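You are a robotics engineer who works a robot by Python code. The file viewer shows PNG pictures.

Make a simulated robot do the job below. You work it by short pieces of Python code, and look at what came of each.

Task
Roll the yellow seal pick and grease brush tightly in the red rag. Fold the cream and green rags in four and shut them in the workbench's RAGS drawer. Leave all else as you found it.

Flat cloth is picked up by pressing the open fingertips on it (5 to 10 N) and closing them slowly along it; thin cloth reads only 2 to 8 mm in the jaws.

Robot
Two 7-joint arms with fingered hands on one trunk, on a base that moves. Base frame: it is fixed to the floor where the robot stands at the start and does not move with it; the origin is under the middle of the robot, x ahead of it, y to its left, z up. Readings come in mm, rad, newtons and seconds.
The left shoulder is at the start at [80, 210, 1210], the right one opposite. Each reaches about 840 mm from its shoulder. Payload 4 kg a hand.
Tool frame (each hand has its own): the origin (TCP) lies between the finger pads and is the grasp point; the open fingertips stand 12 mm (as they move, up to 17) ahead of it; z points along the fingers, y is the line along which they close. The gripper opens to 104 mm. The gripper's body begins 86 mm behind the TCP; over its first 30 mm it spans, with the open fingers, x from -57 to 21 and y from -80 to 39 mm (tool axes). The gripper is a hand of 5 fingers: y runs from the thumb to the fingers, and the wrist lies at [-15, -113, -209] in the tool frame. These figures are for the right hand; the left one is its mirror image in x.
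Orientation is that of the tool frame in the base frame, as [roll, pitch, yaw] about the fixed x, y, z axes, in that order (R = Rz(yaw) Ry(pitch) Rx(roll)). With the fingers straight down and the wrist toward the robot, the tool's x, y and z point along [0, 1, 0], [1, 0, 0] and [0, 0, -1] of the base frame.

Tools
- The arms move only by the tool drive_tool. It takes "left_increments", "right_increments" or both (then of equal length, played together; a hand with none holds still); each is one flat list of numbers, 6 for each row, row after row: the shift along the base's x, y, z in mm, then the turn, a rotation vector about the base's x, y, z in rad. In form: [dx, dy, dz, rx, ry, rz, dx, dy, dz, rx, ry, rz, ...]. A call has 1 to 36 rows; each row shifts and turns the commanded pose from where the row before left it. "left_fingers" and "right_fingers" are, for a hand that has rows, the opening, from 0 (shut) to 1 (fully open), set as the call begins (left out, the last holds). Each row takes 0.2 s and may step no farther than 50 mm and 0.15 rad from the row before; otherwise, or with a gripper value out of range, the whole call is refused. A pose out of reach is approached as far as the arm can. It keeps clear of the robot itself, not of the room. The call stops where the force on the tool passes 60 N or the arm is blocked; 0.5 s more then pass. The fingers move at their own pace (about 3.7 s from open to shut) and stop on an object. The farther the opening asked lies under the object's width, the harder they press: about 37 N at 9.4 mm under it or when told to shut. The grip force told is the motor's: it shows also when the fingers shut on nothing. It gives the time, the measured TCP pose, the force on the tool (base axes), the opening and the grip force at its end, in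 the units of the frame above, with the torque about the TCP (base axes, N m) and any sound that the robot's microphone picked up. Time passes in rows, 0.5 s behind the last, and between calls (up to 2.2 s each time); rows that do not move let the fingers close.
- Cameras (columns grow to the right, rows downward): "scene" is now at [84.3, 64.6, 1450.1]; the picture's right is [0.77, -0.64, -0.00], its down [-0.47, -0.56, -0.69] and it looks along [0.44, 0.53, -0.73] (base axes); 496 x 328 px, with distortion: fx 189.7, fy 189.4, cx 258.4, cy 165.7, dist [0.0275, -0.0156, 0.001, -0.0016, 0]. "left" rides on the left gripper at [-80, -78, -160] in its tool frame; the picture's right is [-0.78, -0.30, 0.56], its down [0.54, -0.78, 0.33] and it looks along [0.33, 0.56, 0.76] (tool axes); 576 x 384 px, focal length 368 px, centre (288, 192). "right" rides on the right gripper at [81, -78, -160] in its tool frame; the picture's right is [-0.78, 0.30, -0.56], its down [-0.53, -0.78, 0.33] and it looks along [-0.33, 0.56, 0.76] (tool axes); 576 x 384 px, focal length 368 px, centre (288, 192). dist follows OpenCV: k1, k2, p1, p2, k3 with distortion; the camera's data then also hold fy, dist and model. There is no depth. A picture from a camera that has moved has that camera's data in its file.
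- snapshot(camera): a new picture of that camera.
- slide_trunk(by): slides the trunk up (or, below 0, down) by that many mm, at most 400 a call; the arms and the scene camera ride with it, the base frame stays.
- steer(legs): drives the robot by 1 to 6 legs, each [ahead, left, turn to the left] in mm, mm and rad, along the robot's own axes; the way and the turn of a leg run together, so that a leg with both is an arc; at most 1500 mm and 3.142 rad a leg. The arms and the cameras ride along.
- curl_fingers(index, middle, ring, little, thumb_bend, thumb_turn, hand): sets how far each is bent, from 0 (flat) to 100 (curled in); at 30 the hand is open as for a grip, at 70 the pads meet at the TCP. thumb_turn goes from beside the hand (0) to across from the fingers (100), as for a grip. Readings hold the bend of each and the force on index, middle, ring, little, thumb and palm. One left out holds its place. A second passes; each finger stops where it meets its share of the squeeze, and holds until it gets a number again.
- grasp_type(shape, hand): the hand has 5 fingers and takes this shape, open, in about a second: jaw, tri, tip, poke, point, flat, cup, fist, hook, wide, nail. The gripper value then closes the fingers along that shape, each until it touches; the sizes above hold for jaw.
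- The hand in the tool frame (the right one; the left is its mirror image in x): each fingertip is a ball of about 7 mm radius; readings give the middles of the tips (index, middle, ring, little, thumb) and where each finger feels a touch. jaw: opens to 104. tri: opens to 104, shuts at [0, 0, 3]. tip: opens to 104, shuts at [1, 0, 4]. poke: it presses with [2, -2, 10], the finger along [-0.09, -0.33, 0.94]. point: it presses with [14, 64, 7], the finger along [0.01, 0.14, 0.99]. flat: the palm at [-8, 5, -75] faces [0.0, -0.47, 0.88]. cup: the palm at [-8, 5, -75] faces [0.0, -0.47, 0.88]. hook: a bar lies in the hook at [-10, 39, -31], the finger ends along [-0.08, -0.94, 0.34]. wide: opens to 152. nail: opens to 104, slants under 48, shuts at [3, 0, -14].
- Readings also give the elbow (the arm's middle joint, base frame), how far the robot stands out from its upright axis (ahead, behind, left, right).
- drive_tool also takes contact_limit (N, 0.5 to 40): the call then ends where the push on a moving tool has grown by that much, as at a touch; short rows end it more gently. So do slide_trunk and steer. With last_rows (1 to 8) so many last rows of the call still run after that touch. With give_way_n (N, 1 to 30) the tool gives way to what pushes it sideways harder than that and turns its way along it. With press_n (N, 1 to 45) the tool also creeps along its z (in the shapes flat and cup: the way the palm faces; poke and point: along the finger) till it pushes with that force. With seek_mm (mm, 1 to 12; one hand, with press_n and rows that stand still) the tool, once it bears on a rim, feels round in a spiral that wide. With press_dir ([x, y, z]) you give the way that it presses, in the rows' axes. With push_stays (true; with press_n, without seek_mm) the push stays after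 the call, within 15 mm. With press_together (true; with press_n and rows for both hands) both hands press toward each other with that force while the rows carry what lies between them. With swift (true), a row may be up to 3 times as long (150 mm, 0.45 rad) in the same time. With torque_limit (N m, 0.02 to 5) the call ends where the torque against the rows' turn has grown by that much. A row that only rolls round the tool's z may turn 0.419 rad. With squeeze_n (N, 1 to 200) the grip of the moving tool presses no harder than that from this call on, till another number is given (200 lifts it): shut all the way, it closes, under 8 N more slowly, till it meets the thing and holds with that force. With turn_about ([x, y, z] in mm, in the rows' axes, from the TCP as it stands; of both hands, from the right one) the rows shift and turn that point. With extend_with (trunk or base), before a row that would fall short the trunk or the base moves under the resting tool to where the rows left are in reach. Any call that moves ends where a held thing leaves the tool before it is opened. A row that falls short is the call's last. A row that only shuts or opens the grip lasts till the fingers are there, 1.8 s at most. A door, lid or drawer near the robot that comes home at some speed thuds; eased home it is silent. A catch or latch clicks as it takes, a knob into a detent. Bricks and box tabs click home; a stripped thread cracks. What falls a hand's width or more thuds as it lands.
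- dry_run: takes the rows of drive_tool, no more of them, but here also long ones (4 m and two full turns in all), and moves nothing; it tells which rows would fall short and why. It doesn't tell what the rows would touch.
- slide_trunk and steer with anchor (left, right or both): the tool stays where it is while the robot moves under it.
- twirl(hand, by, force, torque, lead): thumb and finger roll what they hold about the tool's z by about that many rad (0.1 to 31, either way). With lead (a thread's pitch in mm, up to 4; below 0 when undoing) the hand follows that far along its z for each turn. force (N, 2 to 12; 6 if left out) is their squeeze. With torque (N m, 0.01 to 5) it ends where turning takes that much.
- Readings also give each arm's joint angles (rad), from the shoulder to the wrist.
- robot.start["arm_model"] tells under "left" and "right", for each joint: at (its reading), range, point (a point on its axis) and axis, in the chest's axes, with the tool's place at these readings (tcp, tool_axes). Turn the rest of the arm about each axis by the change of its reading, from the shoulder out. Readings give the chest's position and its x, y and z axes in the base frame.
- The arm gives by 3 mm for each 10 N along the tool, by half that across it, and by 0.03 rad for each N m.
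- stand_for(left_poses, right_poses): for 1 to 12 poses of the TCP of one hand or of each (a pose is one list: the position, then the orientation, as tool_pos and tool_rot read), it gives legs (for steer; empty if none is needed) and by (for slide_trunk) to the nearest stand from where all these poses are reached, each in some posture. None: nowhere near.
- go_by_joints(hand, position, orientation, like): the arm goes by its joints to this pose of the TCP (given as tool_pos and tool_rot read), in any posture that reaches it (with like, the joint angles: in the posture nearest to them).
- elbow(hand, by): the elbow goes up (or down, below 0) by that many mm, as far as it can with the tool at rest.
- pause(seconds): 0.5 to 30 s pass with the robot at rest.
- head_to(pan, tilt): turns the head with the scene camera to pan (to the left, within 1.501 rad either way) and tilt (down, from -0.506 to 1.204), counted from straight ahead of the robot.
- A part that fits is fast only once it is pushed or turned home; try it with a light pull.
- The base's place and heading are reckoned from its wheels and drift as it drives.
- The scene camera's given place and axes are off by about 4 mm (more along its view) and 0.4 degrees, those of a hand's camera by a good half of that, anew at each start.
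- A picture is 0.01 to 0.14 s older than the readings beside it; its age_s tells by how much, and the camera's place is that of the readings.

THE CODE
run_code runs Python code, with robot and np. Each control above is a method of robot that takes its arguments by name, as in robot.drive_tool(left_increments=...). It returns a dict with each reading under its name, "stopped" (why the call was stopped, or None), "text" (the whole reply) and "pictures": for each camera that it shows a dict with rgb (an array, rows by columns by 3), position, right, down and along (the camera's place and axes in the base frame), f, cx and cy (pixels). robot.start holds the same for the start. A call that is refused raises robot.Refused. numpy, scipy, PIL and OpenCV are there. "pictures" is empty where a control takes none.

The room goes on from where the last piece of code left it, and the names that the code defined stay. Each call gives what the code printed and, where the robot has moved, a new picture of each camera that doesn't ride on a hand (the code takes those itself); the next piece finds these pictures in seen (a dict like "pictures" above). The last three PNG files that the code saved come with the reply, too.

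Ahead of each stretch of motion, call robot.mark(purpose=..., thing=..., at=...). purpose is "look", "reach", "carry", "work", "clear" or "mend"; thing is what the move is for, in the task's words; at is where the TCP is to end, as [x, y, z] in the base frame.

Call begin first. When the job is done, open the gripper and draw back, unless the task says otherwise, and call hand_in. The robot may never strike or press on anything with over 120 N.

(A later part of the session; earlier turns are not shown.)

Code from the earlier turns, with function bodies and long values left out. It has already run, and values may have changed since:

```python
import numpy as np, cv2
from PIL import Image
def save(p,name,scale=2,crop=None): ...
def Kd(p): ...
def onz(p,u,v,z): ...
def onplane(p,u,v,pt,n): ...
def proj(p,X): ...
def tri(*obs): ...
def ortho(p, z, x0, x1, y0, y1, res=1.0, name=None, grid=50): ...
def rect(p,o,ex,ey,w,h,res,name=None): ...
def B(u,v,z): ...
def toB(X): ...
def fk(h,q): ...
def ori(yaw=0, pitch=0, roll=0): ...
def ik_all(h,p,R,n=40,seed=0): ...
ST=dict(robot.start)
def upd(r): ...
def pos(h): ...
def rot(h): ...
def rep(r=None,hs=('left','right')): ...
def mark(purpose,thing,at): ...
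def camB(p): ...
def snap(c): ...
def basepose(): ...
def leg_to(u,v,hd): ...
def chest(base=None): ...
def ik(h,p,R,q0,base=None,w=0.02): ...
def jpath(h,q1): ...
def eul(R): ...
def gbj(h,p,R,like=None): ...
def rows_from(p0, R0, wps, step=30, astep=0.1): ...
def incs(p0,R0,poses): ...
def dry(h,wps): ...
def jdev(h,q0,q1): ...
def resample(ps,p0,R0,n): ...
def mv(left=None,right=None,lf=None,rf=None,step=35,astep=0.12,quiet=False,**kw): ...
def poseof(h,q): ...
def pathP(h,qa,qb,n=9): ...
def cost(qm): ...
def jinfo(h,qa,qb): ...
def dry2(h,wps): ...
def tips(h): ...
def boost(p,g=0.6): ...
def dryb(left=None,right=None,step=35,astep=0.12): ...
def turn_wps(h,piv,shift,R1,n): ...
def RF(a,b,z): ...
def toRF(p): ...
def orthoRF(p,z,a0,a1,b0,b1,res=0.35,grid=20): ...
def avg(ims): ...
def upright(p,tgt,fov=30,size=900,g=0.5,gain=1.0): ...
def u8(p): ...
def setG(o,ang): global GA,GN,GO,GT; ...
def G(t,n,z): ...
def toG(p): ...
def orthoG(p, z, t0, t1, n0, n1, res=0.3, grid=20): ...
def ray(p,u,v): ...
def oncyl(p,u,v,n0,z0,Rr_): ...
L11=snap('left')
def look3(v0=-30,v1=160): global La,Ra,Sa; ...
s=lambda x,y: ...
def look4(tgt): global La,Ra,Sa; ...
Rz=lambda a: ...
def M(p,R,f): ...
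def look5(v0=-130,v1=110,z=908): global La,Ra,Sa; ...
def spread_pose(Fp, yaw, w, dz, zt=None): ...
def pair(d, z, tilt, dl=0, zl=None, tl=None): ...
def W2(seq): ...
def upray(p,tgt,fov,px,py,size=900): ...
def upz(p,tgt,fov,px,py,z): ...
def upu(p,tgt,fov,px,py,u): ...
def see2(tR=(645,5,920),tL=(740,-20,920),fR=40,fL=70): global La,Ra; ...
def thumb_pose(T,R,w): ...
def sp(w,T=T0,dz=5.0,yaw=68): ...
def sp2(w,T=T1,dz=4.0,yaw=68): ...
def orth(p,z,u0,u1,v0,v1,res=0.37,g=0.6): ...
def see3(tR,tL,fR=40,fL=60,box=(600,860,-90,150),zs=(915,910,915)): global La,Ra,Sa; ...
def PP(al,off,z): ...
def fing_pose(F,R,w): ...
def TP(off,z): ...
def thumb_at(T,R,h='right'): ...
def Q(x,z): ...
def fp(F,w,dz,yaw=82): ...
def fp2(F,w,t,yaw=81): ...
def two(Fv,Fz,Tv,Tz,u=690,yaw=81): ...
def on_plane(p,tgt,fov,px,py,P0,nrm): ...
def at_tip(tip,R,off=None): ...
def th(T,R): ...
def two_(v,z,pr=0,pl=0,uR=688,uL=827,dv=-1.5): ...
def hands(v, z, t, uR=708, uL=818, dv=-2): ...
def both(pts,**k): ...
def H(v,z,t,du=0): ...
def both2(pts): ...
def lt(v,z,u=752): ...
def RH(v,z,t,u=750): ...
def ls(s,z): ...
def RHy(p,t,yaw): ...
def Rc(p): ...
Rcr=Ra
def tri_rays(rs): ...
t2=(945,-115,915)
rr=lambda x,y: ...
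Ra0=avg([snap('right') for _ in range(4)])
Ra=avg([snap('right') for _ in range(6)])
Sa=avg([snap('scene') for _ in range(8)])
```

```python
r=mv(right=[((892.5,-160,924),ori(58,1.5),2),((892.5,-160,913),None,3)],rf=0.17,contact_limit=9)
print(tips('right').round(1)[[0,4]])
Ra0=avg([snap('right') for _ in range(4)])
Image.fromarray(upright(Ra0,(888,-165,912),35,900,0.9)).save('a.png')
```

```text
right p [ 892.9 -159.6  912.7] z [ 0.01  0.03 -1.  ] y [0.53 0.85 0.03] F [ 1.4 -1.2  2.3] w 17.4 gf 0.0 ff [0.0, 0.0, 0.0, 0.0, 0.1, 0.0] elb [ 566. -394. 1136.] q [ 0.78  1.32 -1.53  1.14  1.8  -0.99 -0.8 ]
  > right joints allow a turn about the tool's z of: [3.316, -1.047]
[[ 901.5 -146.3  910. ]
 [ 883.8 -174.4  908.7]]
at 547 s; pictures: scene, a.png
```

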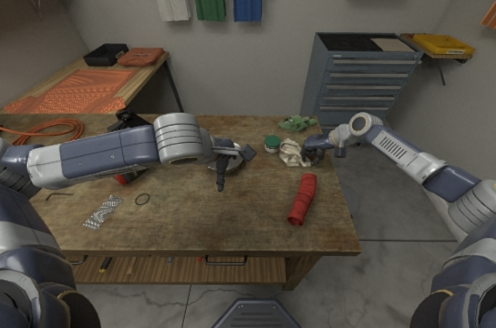

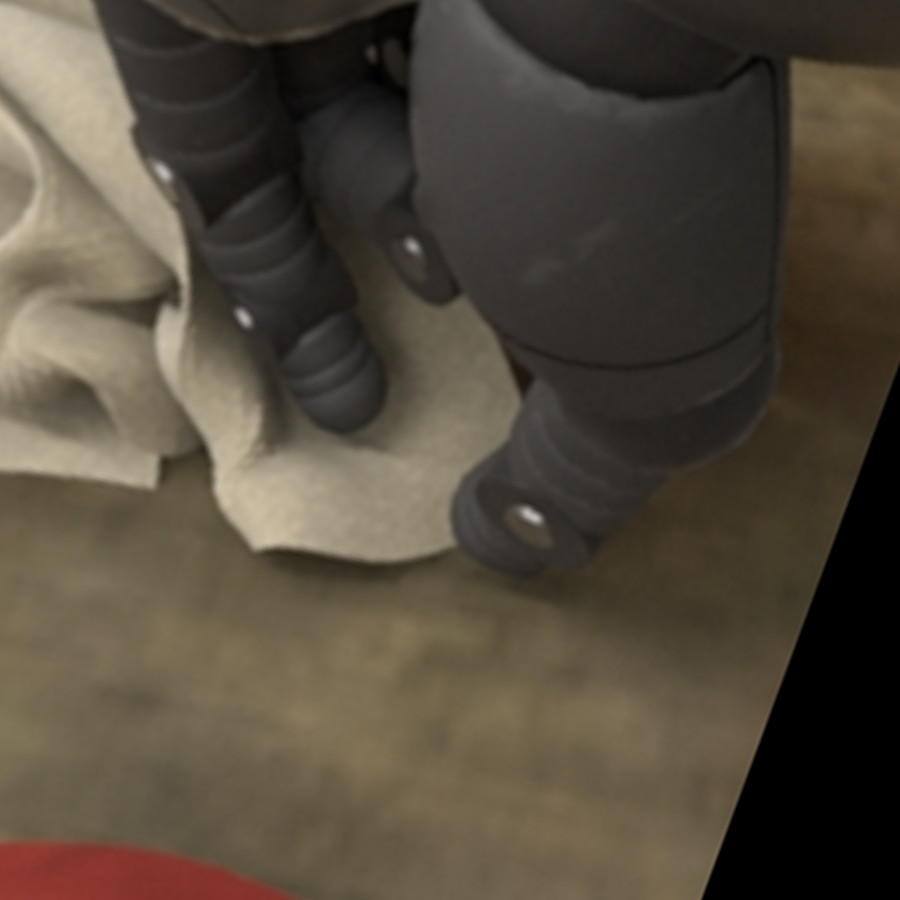

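```python
r=mv(right=[(None,None,2)],press_n=7,quiet=True)
print(tips('right').round(1)[[0,4]],ST['right_finger forces'])
r=mv(right=[(None,None,8)],rf=0,press_n=7,squeeze_n=12)
print(tips('right').round(1)[[0,4]])
Ra0=avg([snap('right') for _ in range(4)])
Image.fromarray(upright(Ra0,(888,-165,912),35,900,0.9)).save('a.png')
```

```text
[[ 901.6 -146.1  909.7]
 [ 883.9 -174.2  908.4]] [0.1, 0.0, 0.0, 0.1, 5.2, 0.1]
right p [ 893.4 -159.   912. ] z [ 0.02  0.03 -1.  ] y [0.53 0.85 0.03] F [ 0.8 -1.6  6.4] w 0.0 gf 11.9 ff [0.0, 0.1, 0.1, 0.0, 0.0, 0.0] elb [ 566. -394. 1134.] q [ 0.78  1.32 -1.53  1.14  1.79 -0.98 -0.81]
  > right joints allow a turn about the tool's z of: [3.316, -1.047]
[[ 892.5 -154.9  907.9]
 [ 894.6 -163.9  908.9]]
at 551 s; pictures: scene, a.png
```

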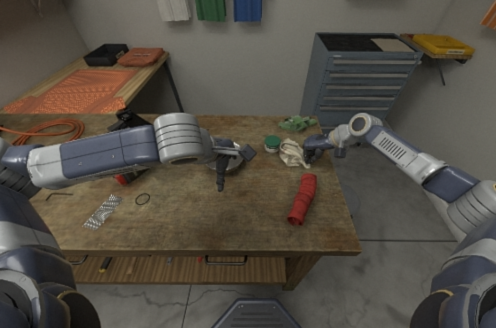

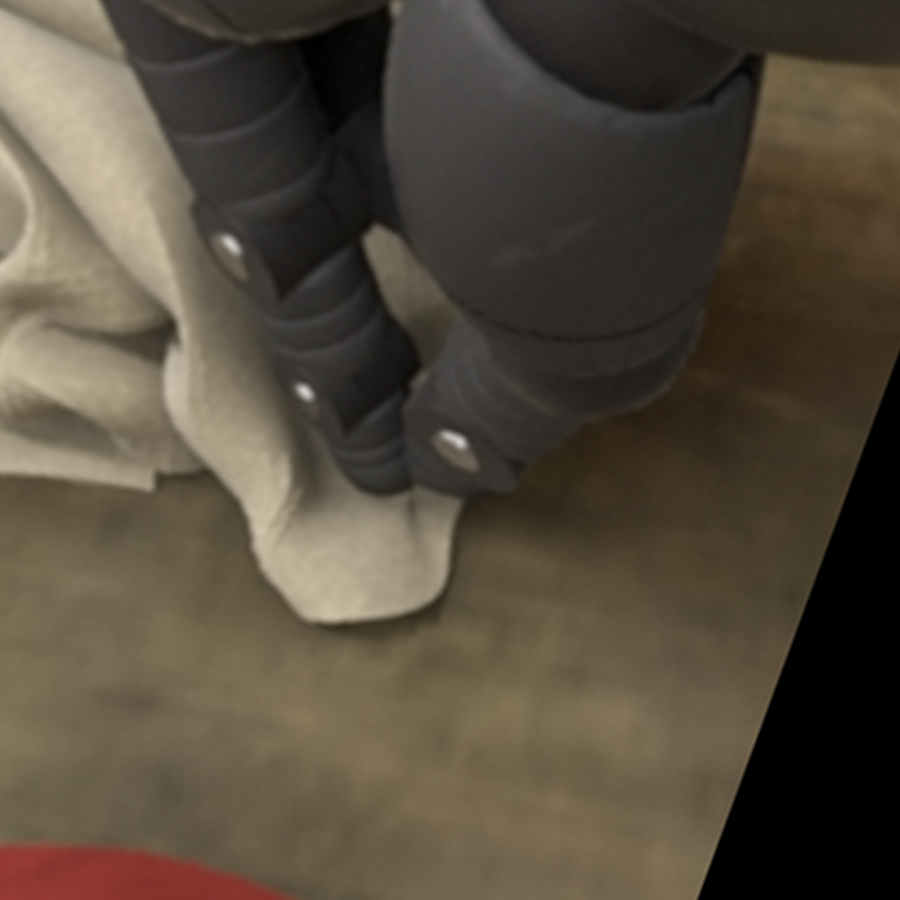

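```python
mark('carry','cream rag',(880,-150,1050))
r=mv(right=[((892,-160,950),None,4)])
Ra0=avg([snap('right') for _ in range(4)])
Image.fromarray(upright(Ra0,(888,-160,930),35,900,0.9)).save('a.png')
```

```text
right p [ 890.9 -160.8  946.8] z [ 0.01  0.03 -1.  ] y [0.53 0.85 0.03] F [1.3 0.8 0.2] w 0.0 gf 2.5 ff [0.1, 0.0, 0.0, 0.0, 0.0, 0.0] elb [ 565. -399. 1150.] q [ 0.8   1.37 -1.49  1.18  1.8  -1.04 -0.76]
  > right joints allow a turn about the tool's z of: [3.316, -1.047]
at 552 s; pictures: scene, a.png
```

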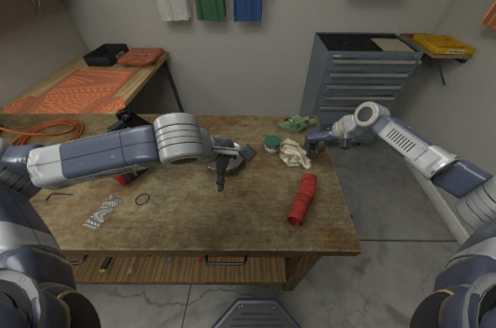

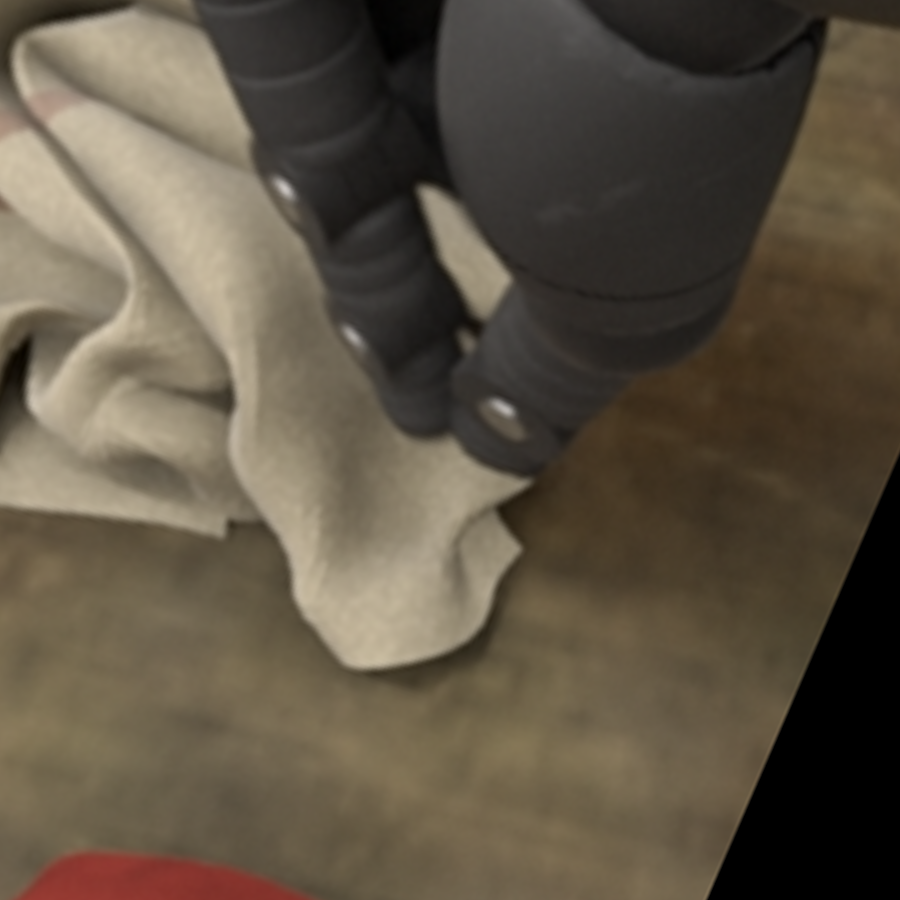

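```python
Ra=avg([snap('right') for _ in range(6)]); Sa=avg([snap('scene') for _ in range(8)])
Image.fromarray(np.hstack([orth(Ra,904,840,960,-220,-100,res=0.2,g=0.9),orth(Sa,904,840,960,-220,-100,res=0.2,g=0.9)])).save('b.png')
Image.fromarray(upright(Ra,(940,-115,920),55,1000,0.9)).save('a.png')
print(tips('right').round(1)); print(ST['text'] if 'text' in ST else r['text'])
```

```text
[[ 890.3 -156.8  942.8]
 [ 896.7 -168.9 1002.7]
 [ 908.5 -179.6 1010.1]
 [ 917.4 -187.6 1014.8]
 [ 890.5 -168.4  943. ]]
t: 0.0
left_tool_pos: [298.6, 344.2, 1105.2]
left_tool_rot: [-3.14, 0.0, 1.571]
left_contact_force: [0.0, 0.0, 0.0]
left_moment: [0.0, 0.0, 0.0]
left_gripper_width: 103.6
left_finger_force: 0.1
left_shape: jaw
left_bend: [30.0, 30.0, 30.0, 30.0, 30.0, 97.0]
left_finger forces: [0.0, 0.0, 0.0, 0.1, 0.0, 0.0]
left_fingertips: [[-5.7, 57.8, 2.8], [10.9, 58.3, 3.7], [28.3, 60.0, -0.3], [42.2, 56.2, -18.3], [-0.2, -59.6, 2.3]]
left_joint angles: [-1.494, -1.162, 2.499, 2.3, 1.522, -1.943, 0.372]
left_elbow: [48.0, 477.0, 1076.0]
right_tool_pos: [493.1, 17.5, 1066.1]
right_tool_rot: [-3.14, 0.002, 1.571]
right_contact_force: [0.0, 0.0, 0.0]
right_moment: [0.0, 0.0, 0.0]
right_gripper_width: 103.6
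right_finger_force: 0.1
right_shape: jaw
right_bend: [30.0, 30.0, 30.0, 30.0, 30.0, 97.0]
right_finger forces: [0.1, 0.0, 0.0, 0.0, 0.1, 0.0]
right_fingertips: [[5.5, 58.8, 3.1], [-11.7, 58.9, 4.0], [-27.9, 59.3, 0.6], [-43.0, 57.5, -19.3], [-0.5, -58.5, 1.7]]
right_joint angles: [-1.166, 1.103, 0.763, 1.679, -0.97, -1.689, -0.063]
right_elbow: [170.0, 36.0, 1062.0]
trunk travel left (down, up): [-585.0, 255.0]
robot x, y, heading: [1.5, 0.3, 0.002]
stands out: [570.0, 270.0, 540.0, 290.0]
chest position: [2.1, 2.2, 1209.5]
chest axes: [[1.0, 0.0, -0.0016], [0.0, 1.0, -0.0018], [0.0016, 0.0018, 1.0]]
head pan, tilt: [0.874, 0.813]
at 552 s; pictures: b.png, a.png
```

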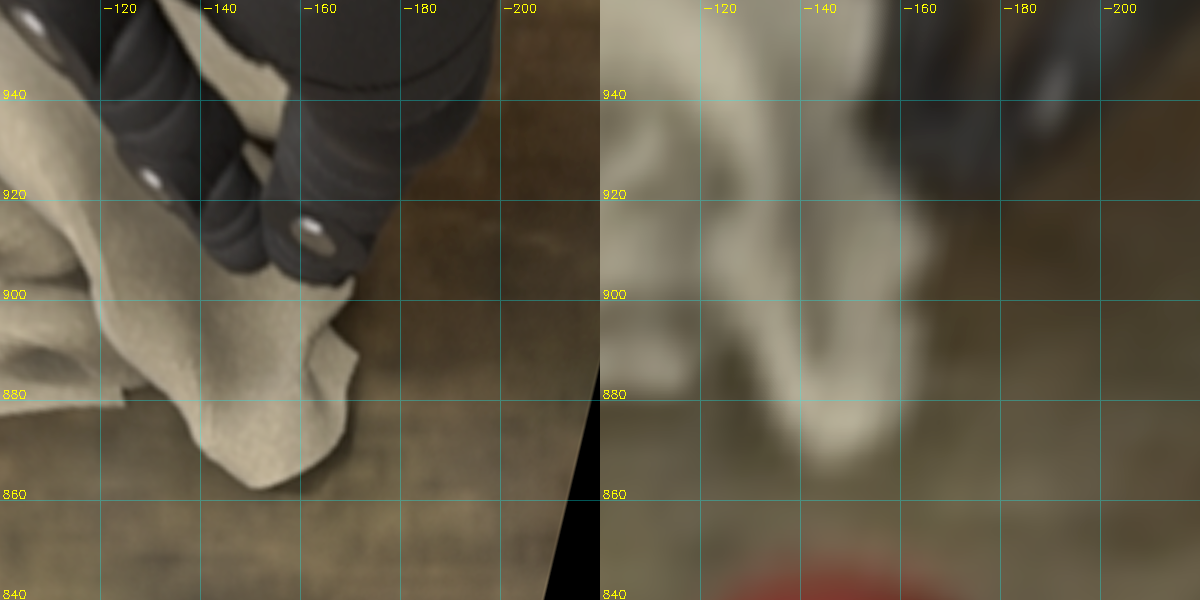

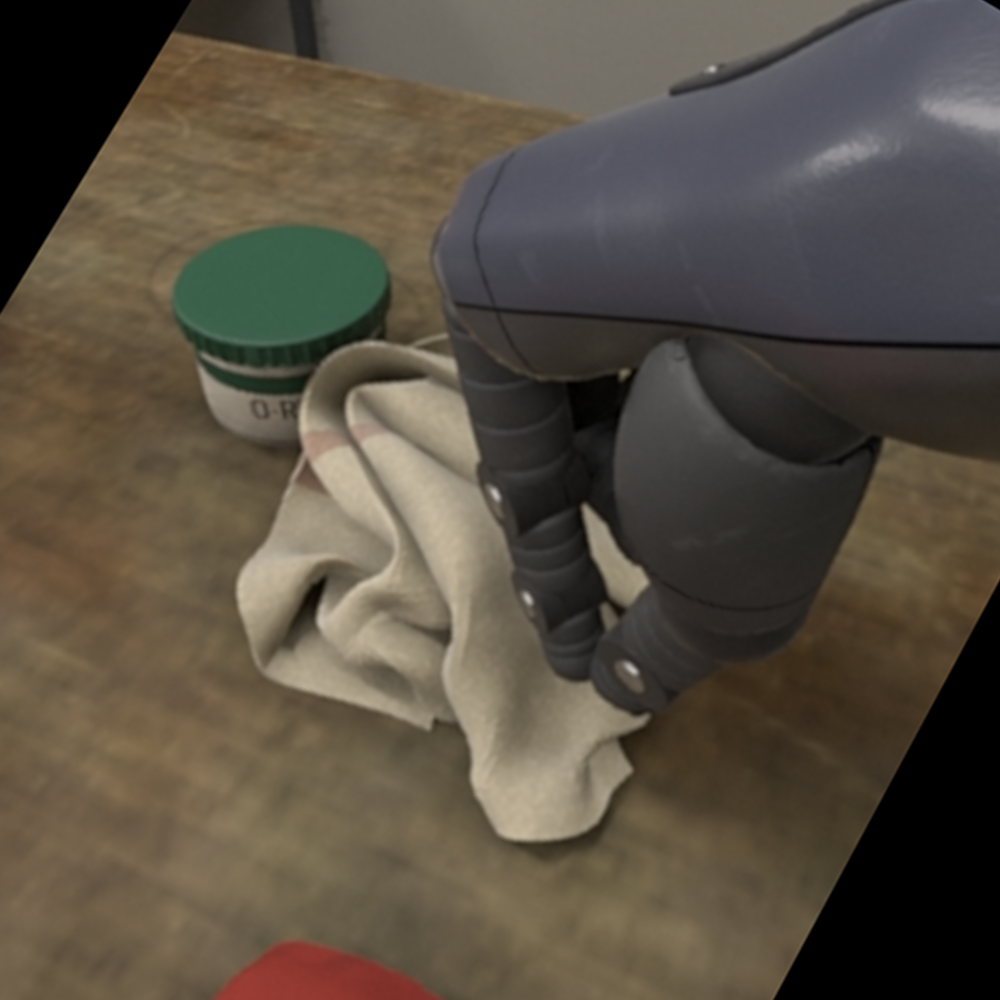

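```python
mark('reach','cream rag',(1005,-94,922))
r=mv(right=[((905,-152,985),ori(48,0),2)],rf=0.3,quiet=True)
upd(robot.grasp_type(shape='tri',hand='right'))
r=mv(right=[((960,-118,995),ori(25,0),6),((1002,-94,975),ori(5,0),6)],rf=0.2)
print(tips('right').round(1))
Ra=avg([snap('right') for _ in range(6)])
Image.fromarray(upright(Ra,(1000,-95,920),35,900,0.9)).save('a.png')
```

```text
right p [1002.1  -94.5  975.4] z [-0.  0. -1.] y [ 1.    0.09 -0.  ] F [-0.6 -1.3  0.5] w 19.8 gf 0.0 ff [0.1, 0.1, 0.0, 0.0, 0.0, 0.1] elb [ 648. -298. 1227.] q [ 0.35  1.61 -1.76  0.94  1.35 -0.89  0.64]
  > right joints allow a turn about the tool's z of: [1.222, -1.047]
[[1018.1  -84.2  971.6]
 [1019.7 -102.   971.5]
 [ 998.1 -119.4 1030.4]
 [ 997.9 -130.8 1037.7]
 [ 983.9  -96.7  972.3]]
at 557 s; pictures: scene, a.png
```

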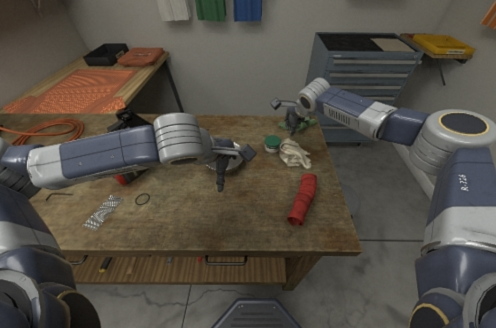

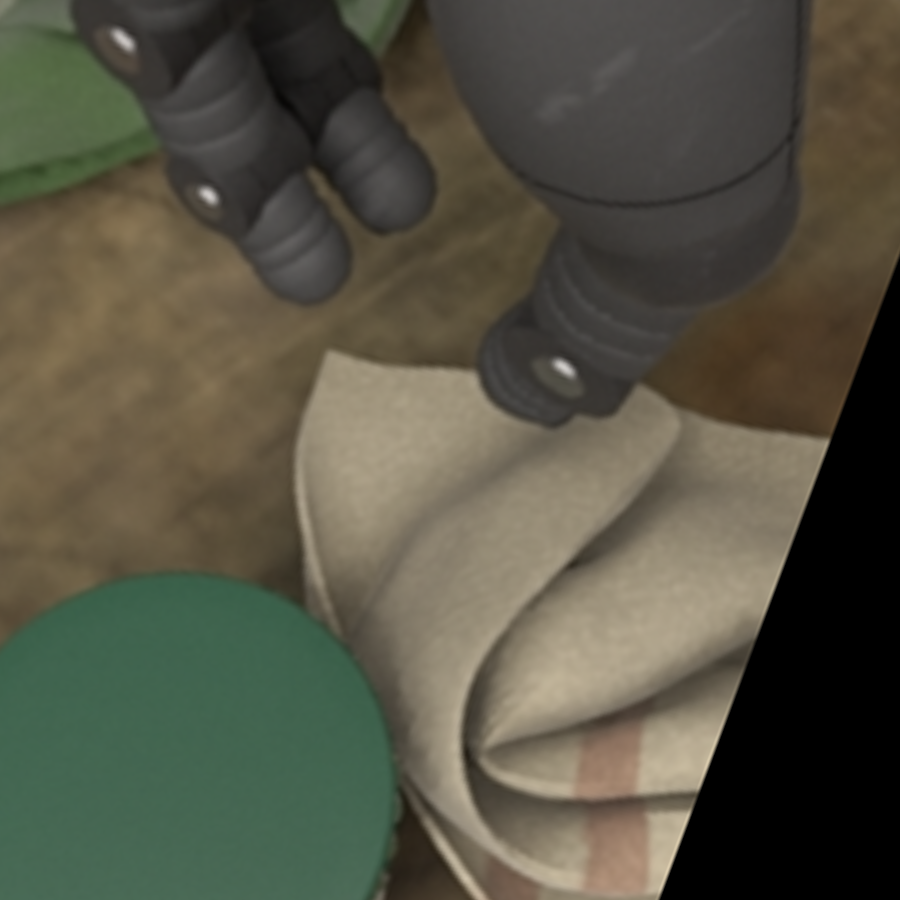

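```python
RD1=Ra
ra=lambda x,y: upray(RD1,(1000,-95,920),35,x,y,900)
print('D',tri_rays([rr(340,123),ra(329,351)]), tri_rays([rr(340,123),ra(329,351),upray(L11,t2,30,216,193,700)]))
print('pleat tip',tri_rays([rr(160,478),ra(478,757)]))
print('pleat1 right',tri_rays([rr(633,320),ra(681,420)]))
# edge curves: match by epipolar search
def curve_match(rays1,pts2,f2):
    out=[]
    P2=np.array(pts2,float); T=np.linspace(0,len(P2)-1,200); Pq=np.stack([np.interp(T,range(len(P2)),P2[:,k]) for k in (0,1)],1)
    for r1 in rays1:
        best=min((tri_rays([r1,f2(*q)]) for q in Pq),key=lambda t:t[1][0]); out.append(best)
    return out
for b_ in curve_match([ra(312,400),ra(297,450),ra(298,510),ra(312,570),ra(335,625)],[(340,123),(280,160),(220,200),(170,255),(135,315),(120,370)],rr): print(b_)
print()
for b_ in curve_match([ra(380,361),ra(430,366),ra(475,370)],[(340,123),(400,170),(480,205),(505,188)],rr): print(b_)
print()
for b_ in curve_match([ra(630,495),ra(560,570),ra(490,650),ra(463,730)],[(633,330),(500,345),(350,340),(230,345),(150,380),(100,450),(100,540)],rr): print(b_)
Image.fromarray(np.hstack([orth(RD1,922,940,1060,-150,-30,res=0.2,g=0.9),orth(Rcr,922,940,1060,-150,-30,res=0.2,g=0.9)])).save('b.png')
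```

```text
D (array([1035.9,  -96.7,  905.5]), [0.3, 0.3]) (array([1034.5,  -98.3,  907.6]), [2.0, 2.0, 3.8])
pleat tip (array([955.9, -61.1, 932. ]), [0.5, 0.5])
pleat1 right (array([ 978.8, -130.3,  916.1]), [0.0, 0.0])
(array([1029.2,  -87.4,  907.4]), [0.0, 0.0])
(array([1022. ,  -78.3,  909.7]), [0.0, 0.0])
(array([1010.9,  -70. ,  914.1]), [0.0, 0.0])
(array([999.2, -63.9, 918.6]), [0.0, 0.0])
(array([988.1, -59.9, 922.3]), [0.0, 0.0])

(array([1037.1, -109.5,  886.4]), [0.0, 0.0])
(array([1025.6, -112.9,  895. ]), [0.0, 0.0])
(array([1015.3, -115.2,  904.1]), [0.0, 0.0])

(array([ 972.3, -109.8,  924.8]), [0.1, 0.1])
(array([966.6, -86.9, 940.1]), [0.0, 0.0])
(array([963. , -69.3, 946.1]), [0.0, 0.0])
(array([957.4, -59.1, 944.5]), [0.0, 0.0])
at 557 s; pictures: b.png
```

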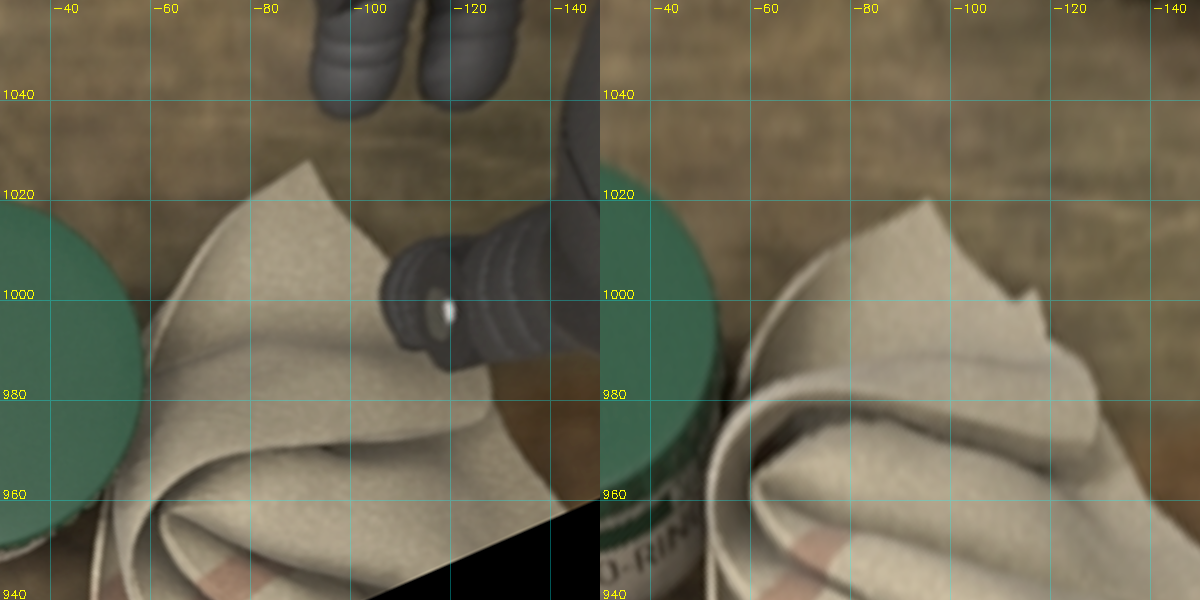

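```python
mark('reach','cream rag',(1010,-83,913))
r=mv(right=[((1010,-83.5,945),ori(48,2),7),((1010,-83.5,930),None,2)],rf=0.25)
print(tips('right').round(1))
Ra=avg([snap('right') for _ in range(6)])
Image.fromarray(upright(Ra,(1010,-85,915),35,900,0.9)).save('a.png')
```

```text
right p [1010.   -82.8  929.9] z [ 0.02  0.02 -1.  ] y [0.67 0.74 0.03] F [0.1 1.  2. ] w 24.8 gf 0.1 ff [0.0, 0.1, 0.0, 0.0, 0.1, 0.0] elb [ 652. -276. 1155.] q [ 0.28  1.39 -1.41  0.54  1.78 -0.95 -0.74]
  > right joints allow a turn about the tool's z of: [1.92, -0.175]
[[1017.   -61.9  926.7]
 [1030.4  -73.5  926.2]
 [1022.5 -105.2  984.7]
 [1029.9 -113.9  992. ]
 [ 996.3  -98.1  925.9]]
at 559 s; pictures: scene, a.png
```

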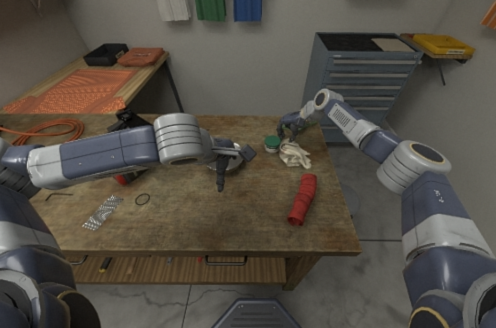

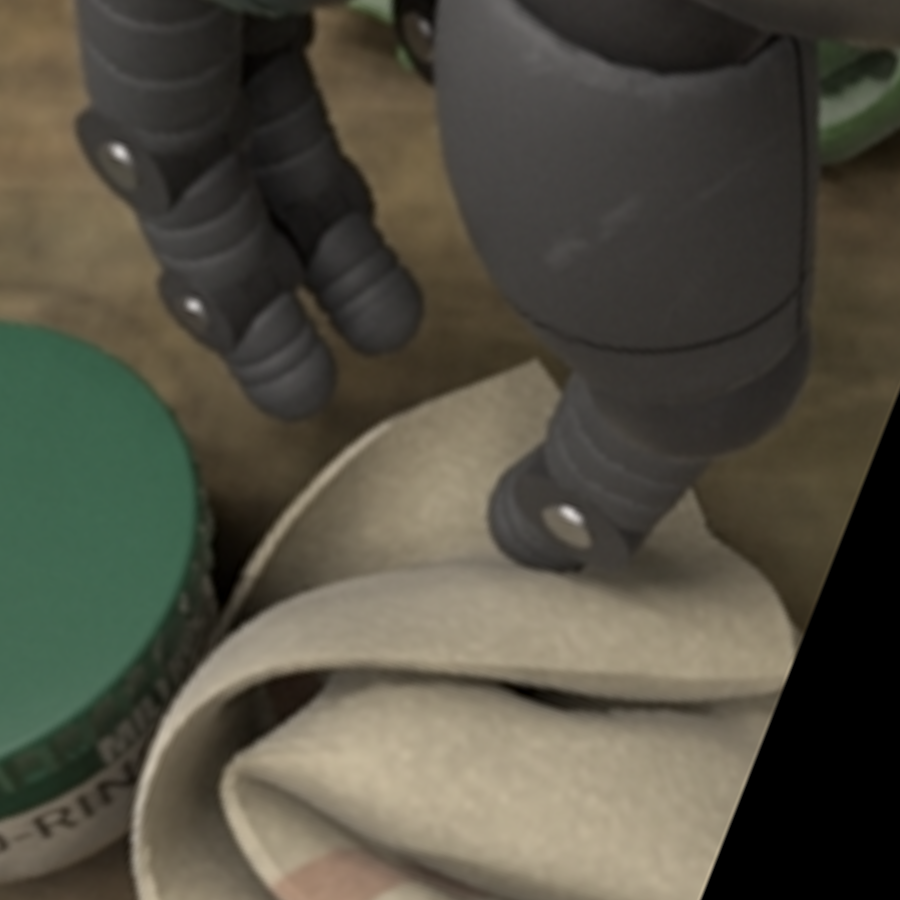

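```python
r=mv(right=[((1013,-83,922),ori(48,2.5),1),((1013,-83,912.5),None,2)],contact_limit=9)
print(tips('right').round(1)[[0,1,4]])
Ra=avg([snap('right') for _ in range(4)])
Image.fromarray(upright(Ra,(1010,-85,915),35,900,0.9)).save('a.png')
```

```text
right p [1012.9  -82.8  914.6] z [ 0.03  0.03 -1.  ] y [0.67 0.74 0.05] F [-0.1 -0.6  5.1] w 25.2 gf 0.0 ff [0.0, 0.0, 0.0, 0.0, 0.0, 0.0] elb [ 651. -271. 1145.] q [ 0.26  1.36 -1.39  0.5   1.78 -0.93 -0.79]
  > right joints allow a turn about the tool's z of: [1.92, -0.175]
[[1020.   -61.9  911.6]
 [1033.4  -73.5  911.2]
 [ 999.3  -98.1  910.4]]
at 560 s; pictures: scene, a.png
```

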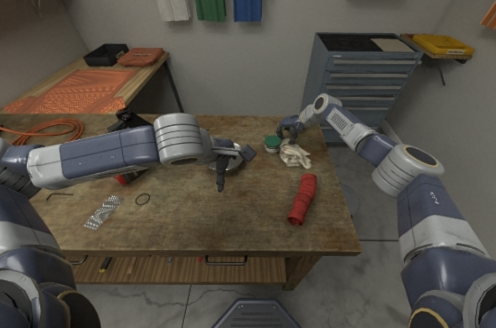

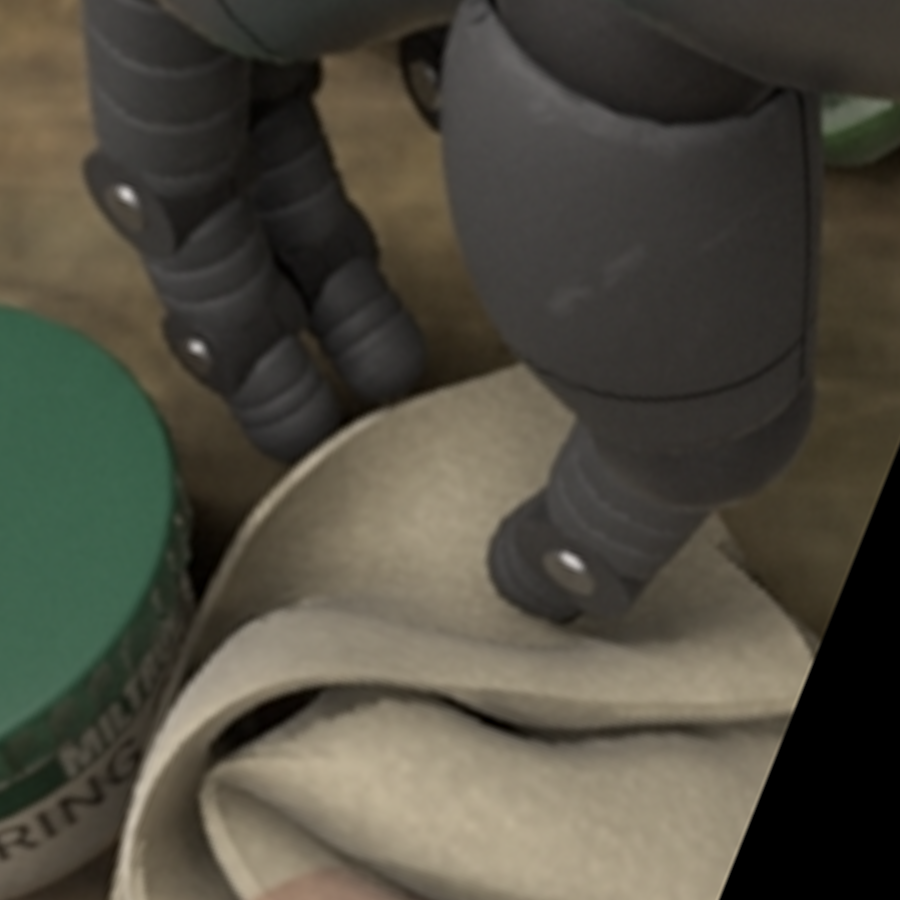

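```python
r=mv(right=[(None,None,8)],rf=0,press_n=6,squeeze_n=15)
print(tips('right').round(1)[[0,1,4]])
Ra=avg([snap('right') for _ in range(4)])
Image.fromarray(upright(Ra,(1010,-85,915),35,900,0.9)).save('a.png')
```

```text
right p [1013.5  -82.6  913.6] z [ 0.03  0.03 -1.  ] y [0.67 0.74 0.05] F [ 0.7 -2.9  5.8] w 0.0 gf 14.8 ff [0.1, 0.1, 0.0, 0.0, 0.0, 0.1] elb [ 651. -270. 1144.] q [ 0.26  1.36 -1.39  0.49  1.78 -0.92 -0.79]
  > right joints allow a turn about the tool's z of: [1.92, -0.175]
[[1009.7  -72.   908.7]
 [1020.7  -83.5  909.8]
 [1009.   -84.   909.8]]
at 564 s; pictures: scene, a.png
```

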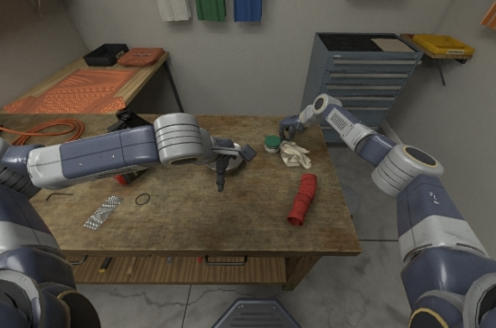

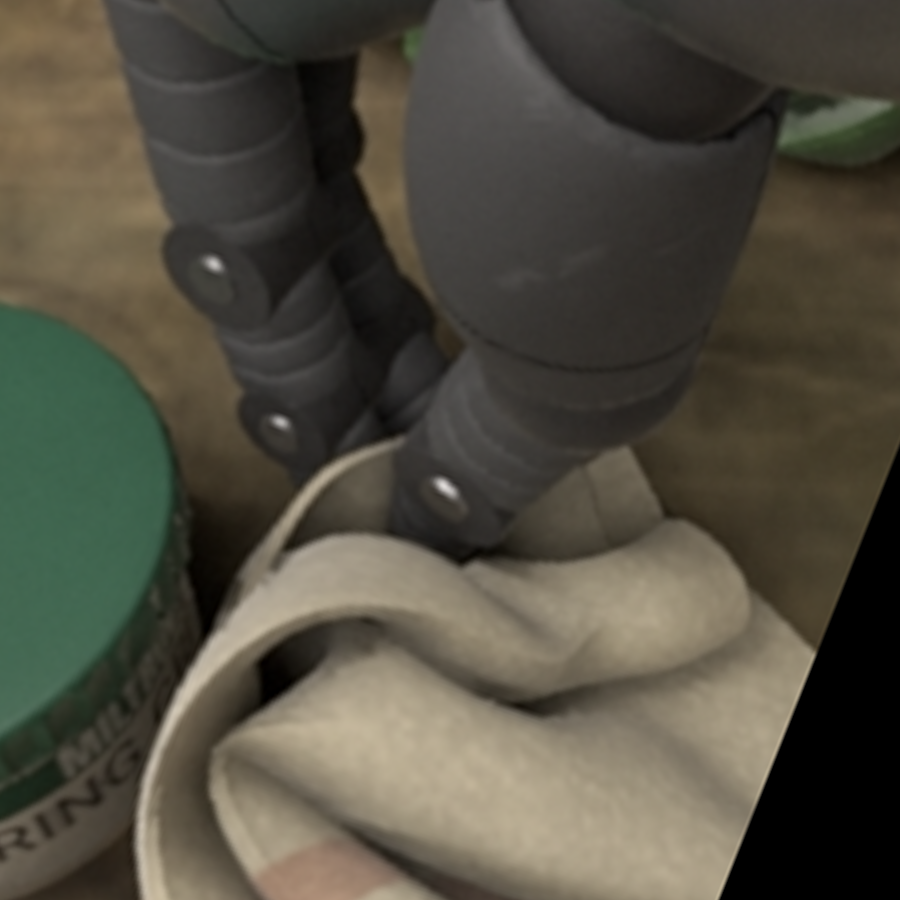

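```python
mark('carry','cream rag',(960,-105,1080))
r=mv(right=[((1008,-92,945),None,3),((985,-108,1020),ori(35,2.5),4)])
Ra=avg([snap('right') for _ in range(4)]); Sa=avg([snap('scene') for _ in range(6)])
Image.fromarray(upright(Ra,(970,-100,960),55,900,0.9)).save('a.png')
Image.fromarray(upright(Sa,(950,-100,950),30,900,0.9)).save('b.png')
```

```text
right p [ 983.7 -109.  1017.6] z [ 0.03  0.03 -1.  ] y [0.81 0.58 0.04] F [0.4 1.  1.2] w 0.0 gf 14.9 ff [0.0, 0.1, 0.1, 0.1, 0.1, 0.1] elb [ 626. -338. 1202.] q [ 0.51  1.55 -1.47  0.95  1.63 -0.96 -0.22]
  > right joints allow a turn about the tool's z of: [1.92, -0.698]
at 566 s; pictures: scene, a.png, b.png
```

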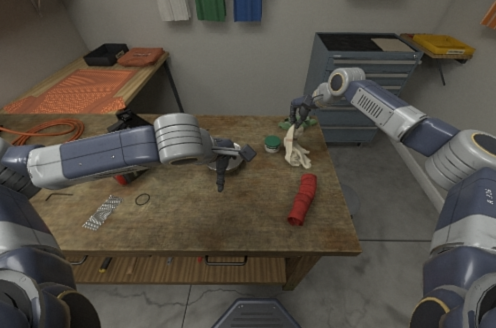

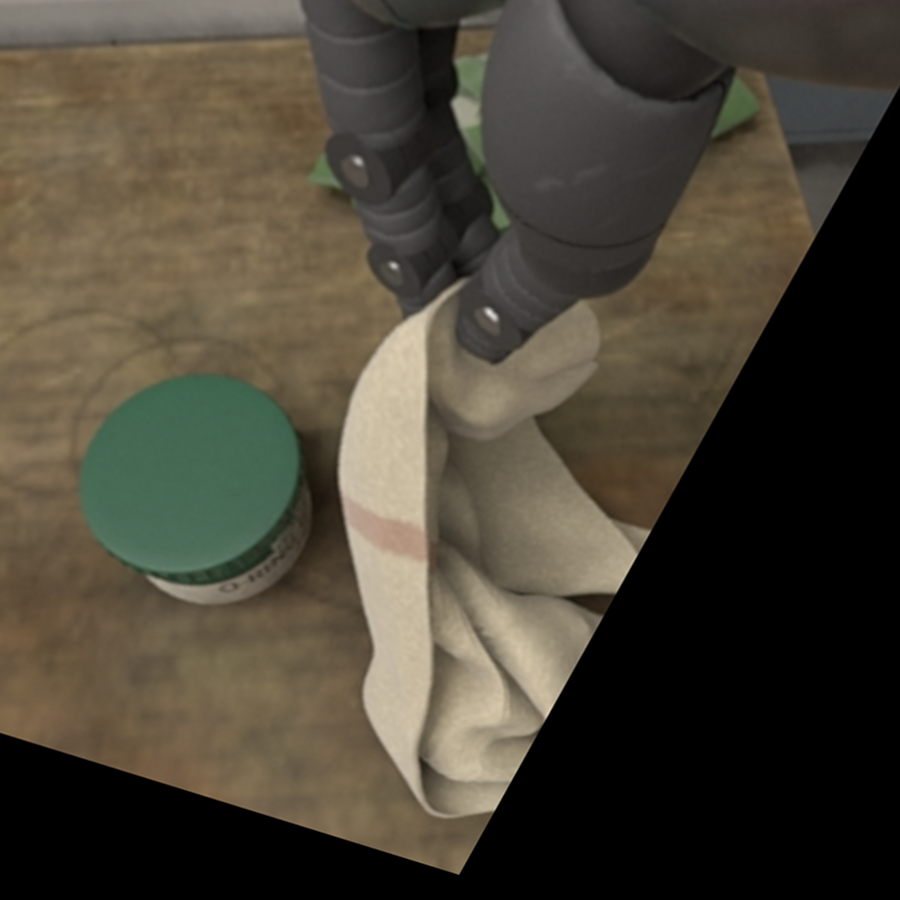

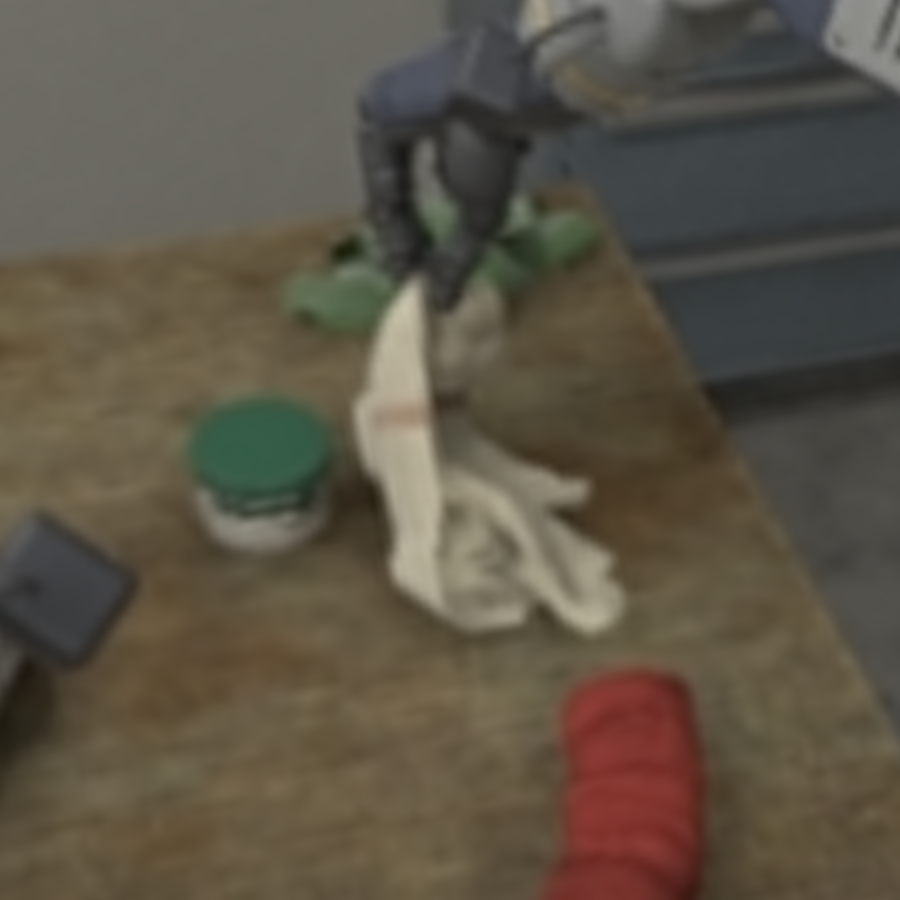

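```python
w=[((935,-108,1120),ori(25,8),4),((890,-90,1205),ori(15,18),4),((820,-45,1235),ori(8,25),3),((760,-20,1235),ori(0,25),3)]
dry('right',w)
print(ST['right_joint angles'],[ (j['range']) for j in robot.start['arm_model']['right']['joints']] if 'joints' in robot.start['arm_model']['right'] else robot.start['arm_model']['right'].keys())
```

```text
14 every row is in reach
right fingertips at the last pose, as now bent (base frame): [[712.0, 284.0, 1233.0], [717.0, 269.0, 1233.0], [689.0, 237.0, 1293.0], [692.0, 225.0, 1297.0], [706.0, 275.0, 1229.0]]
[0.506, 1.546, -1.47, 0.949, 1.632, -0.96, -0.216] dict_keys(['at', 'range', 'point', 'axis', 'slides', 'tcp', 'tool_axes'])
at 566 s; pictures: scene
```

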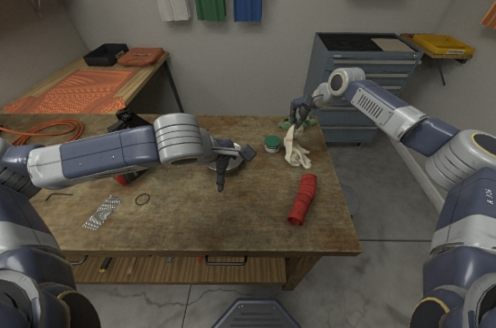

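```python
mark('carry','cream rag',(770,-35,1240))
w=[((935,-108,1120),ori(25,8),4),((895,-95,1210),ori(15,18),4),((830,-55,1245),ori(8,25),3),((770,-35,1240),ori(0,25),3)]
r=mv(right=w)
Ra=avg([snap('right') for _ in range(4)]); Sa=avg([snap('scene') for _ in range(8)]); La=avg([snap('left') for _ in range(4)])
Image.fromarray(upright(Ra,(770,-35,1100),60,900,0.9)).save('a.png')
Image.fromarray(upright(Sa,(770,-35,1070),50,900,0.9)).save('b.png')
Image.fromarray(upright(La,(770,-35,1020),80,900,0.9)).save('c.png')
```

```text
right p [ 770.4  -33.9 1240.8] z [ 0.42 -0.   -0.91] y [ 0.91 -0.01  0.42] F [ 1.2 -0.8  0.4] w 0.0 gf 14.8 ff [0.1, 0.1, 0.0, 0.0, 0.2, 0.0] elb [ 617. -332. 1292.] q [ 0.52  1.88 -1.02  1.99  0.97 -1.8   1.31]
  > right joints allow a turn about the tool's z of: [0.175, -2.618]
at 570 s; pictures: scene, a.png, b.png, c.png
```

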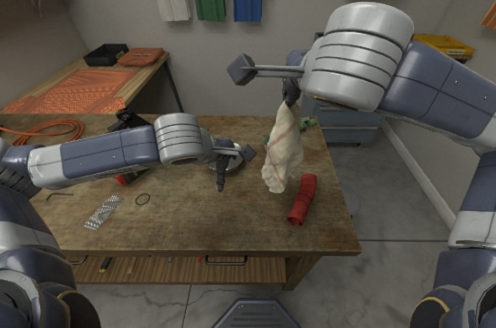

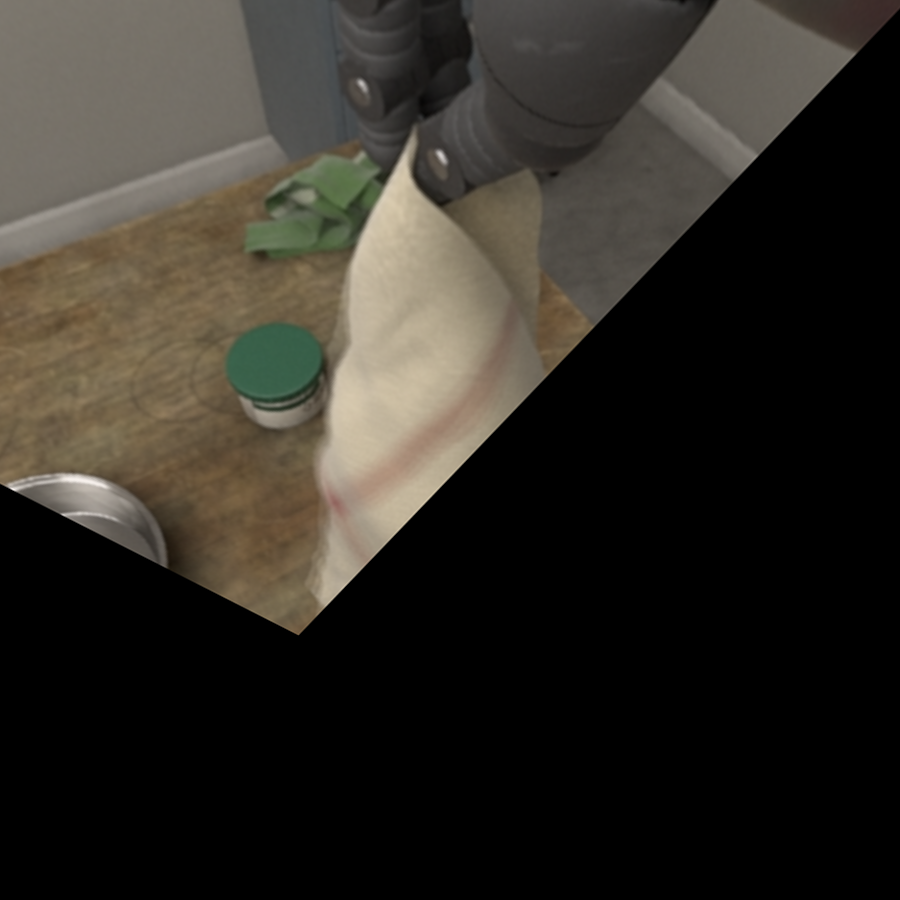

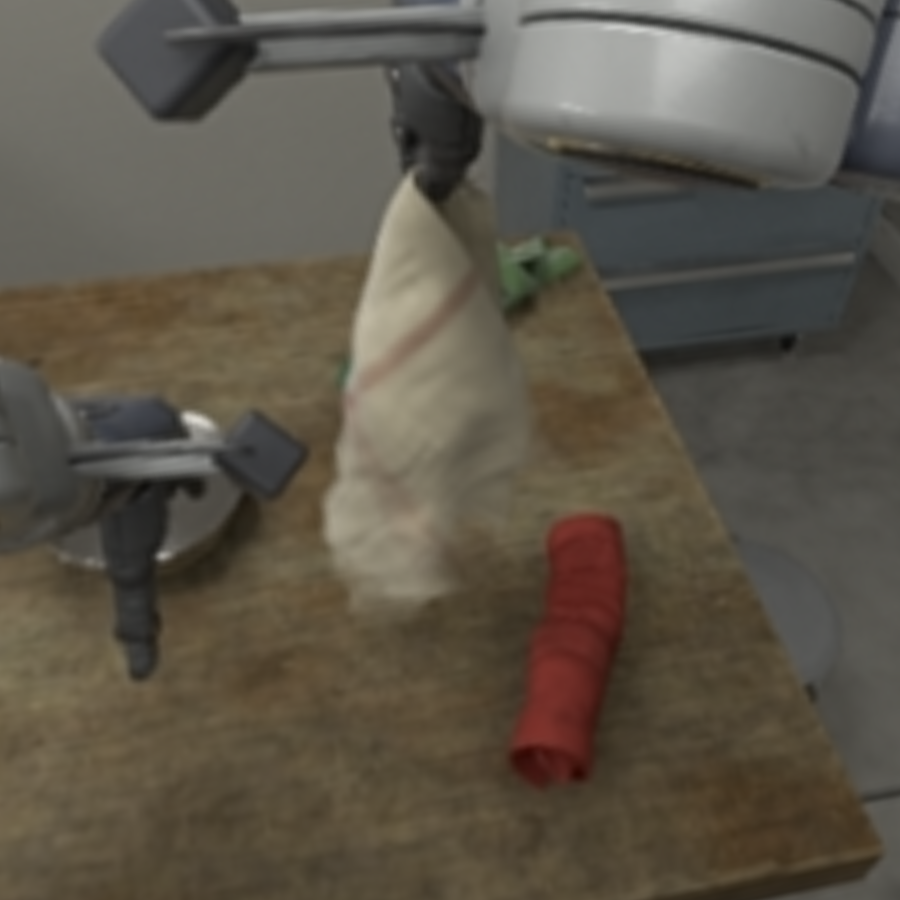

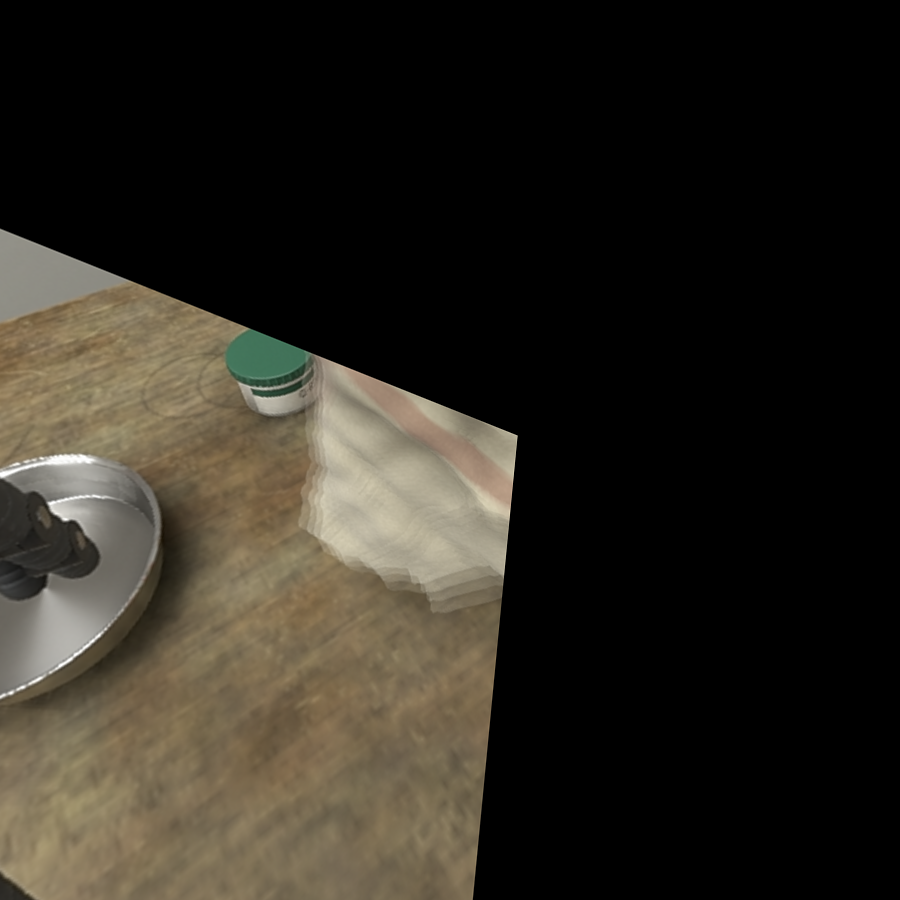

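```python
upd(robot.pause(seconds=2))
Ra=snap('right'); S_=[snap('scene') for _ in range(6)]; Sa=avg(S_); La=snap('left')
Image.fromarray(np.hstack([upright(S_[0],(770,-35,1080),38,700,0.9,1.3),upright(S_[-1],(770,-35,1080),38,700,0.9,1.3)])).save('a.png')
Image.fromarray(upright(Sa,(770,-35,1080),38,900,0.9,1.3)).save('b.png')
Image.fromarray(np.hstack([upright(La,(770,-35,1020),70,700,0.9),upright(Ra,(770,-35,1150),60,700,0.9)])).save('c.png')
```

```text
at 575 s; pictures: scene, a.png, b.png, c.png
```

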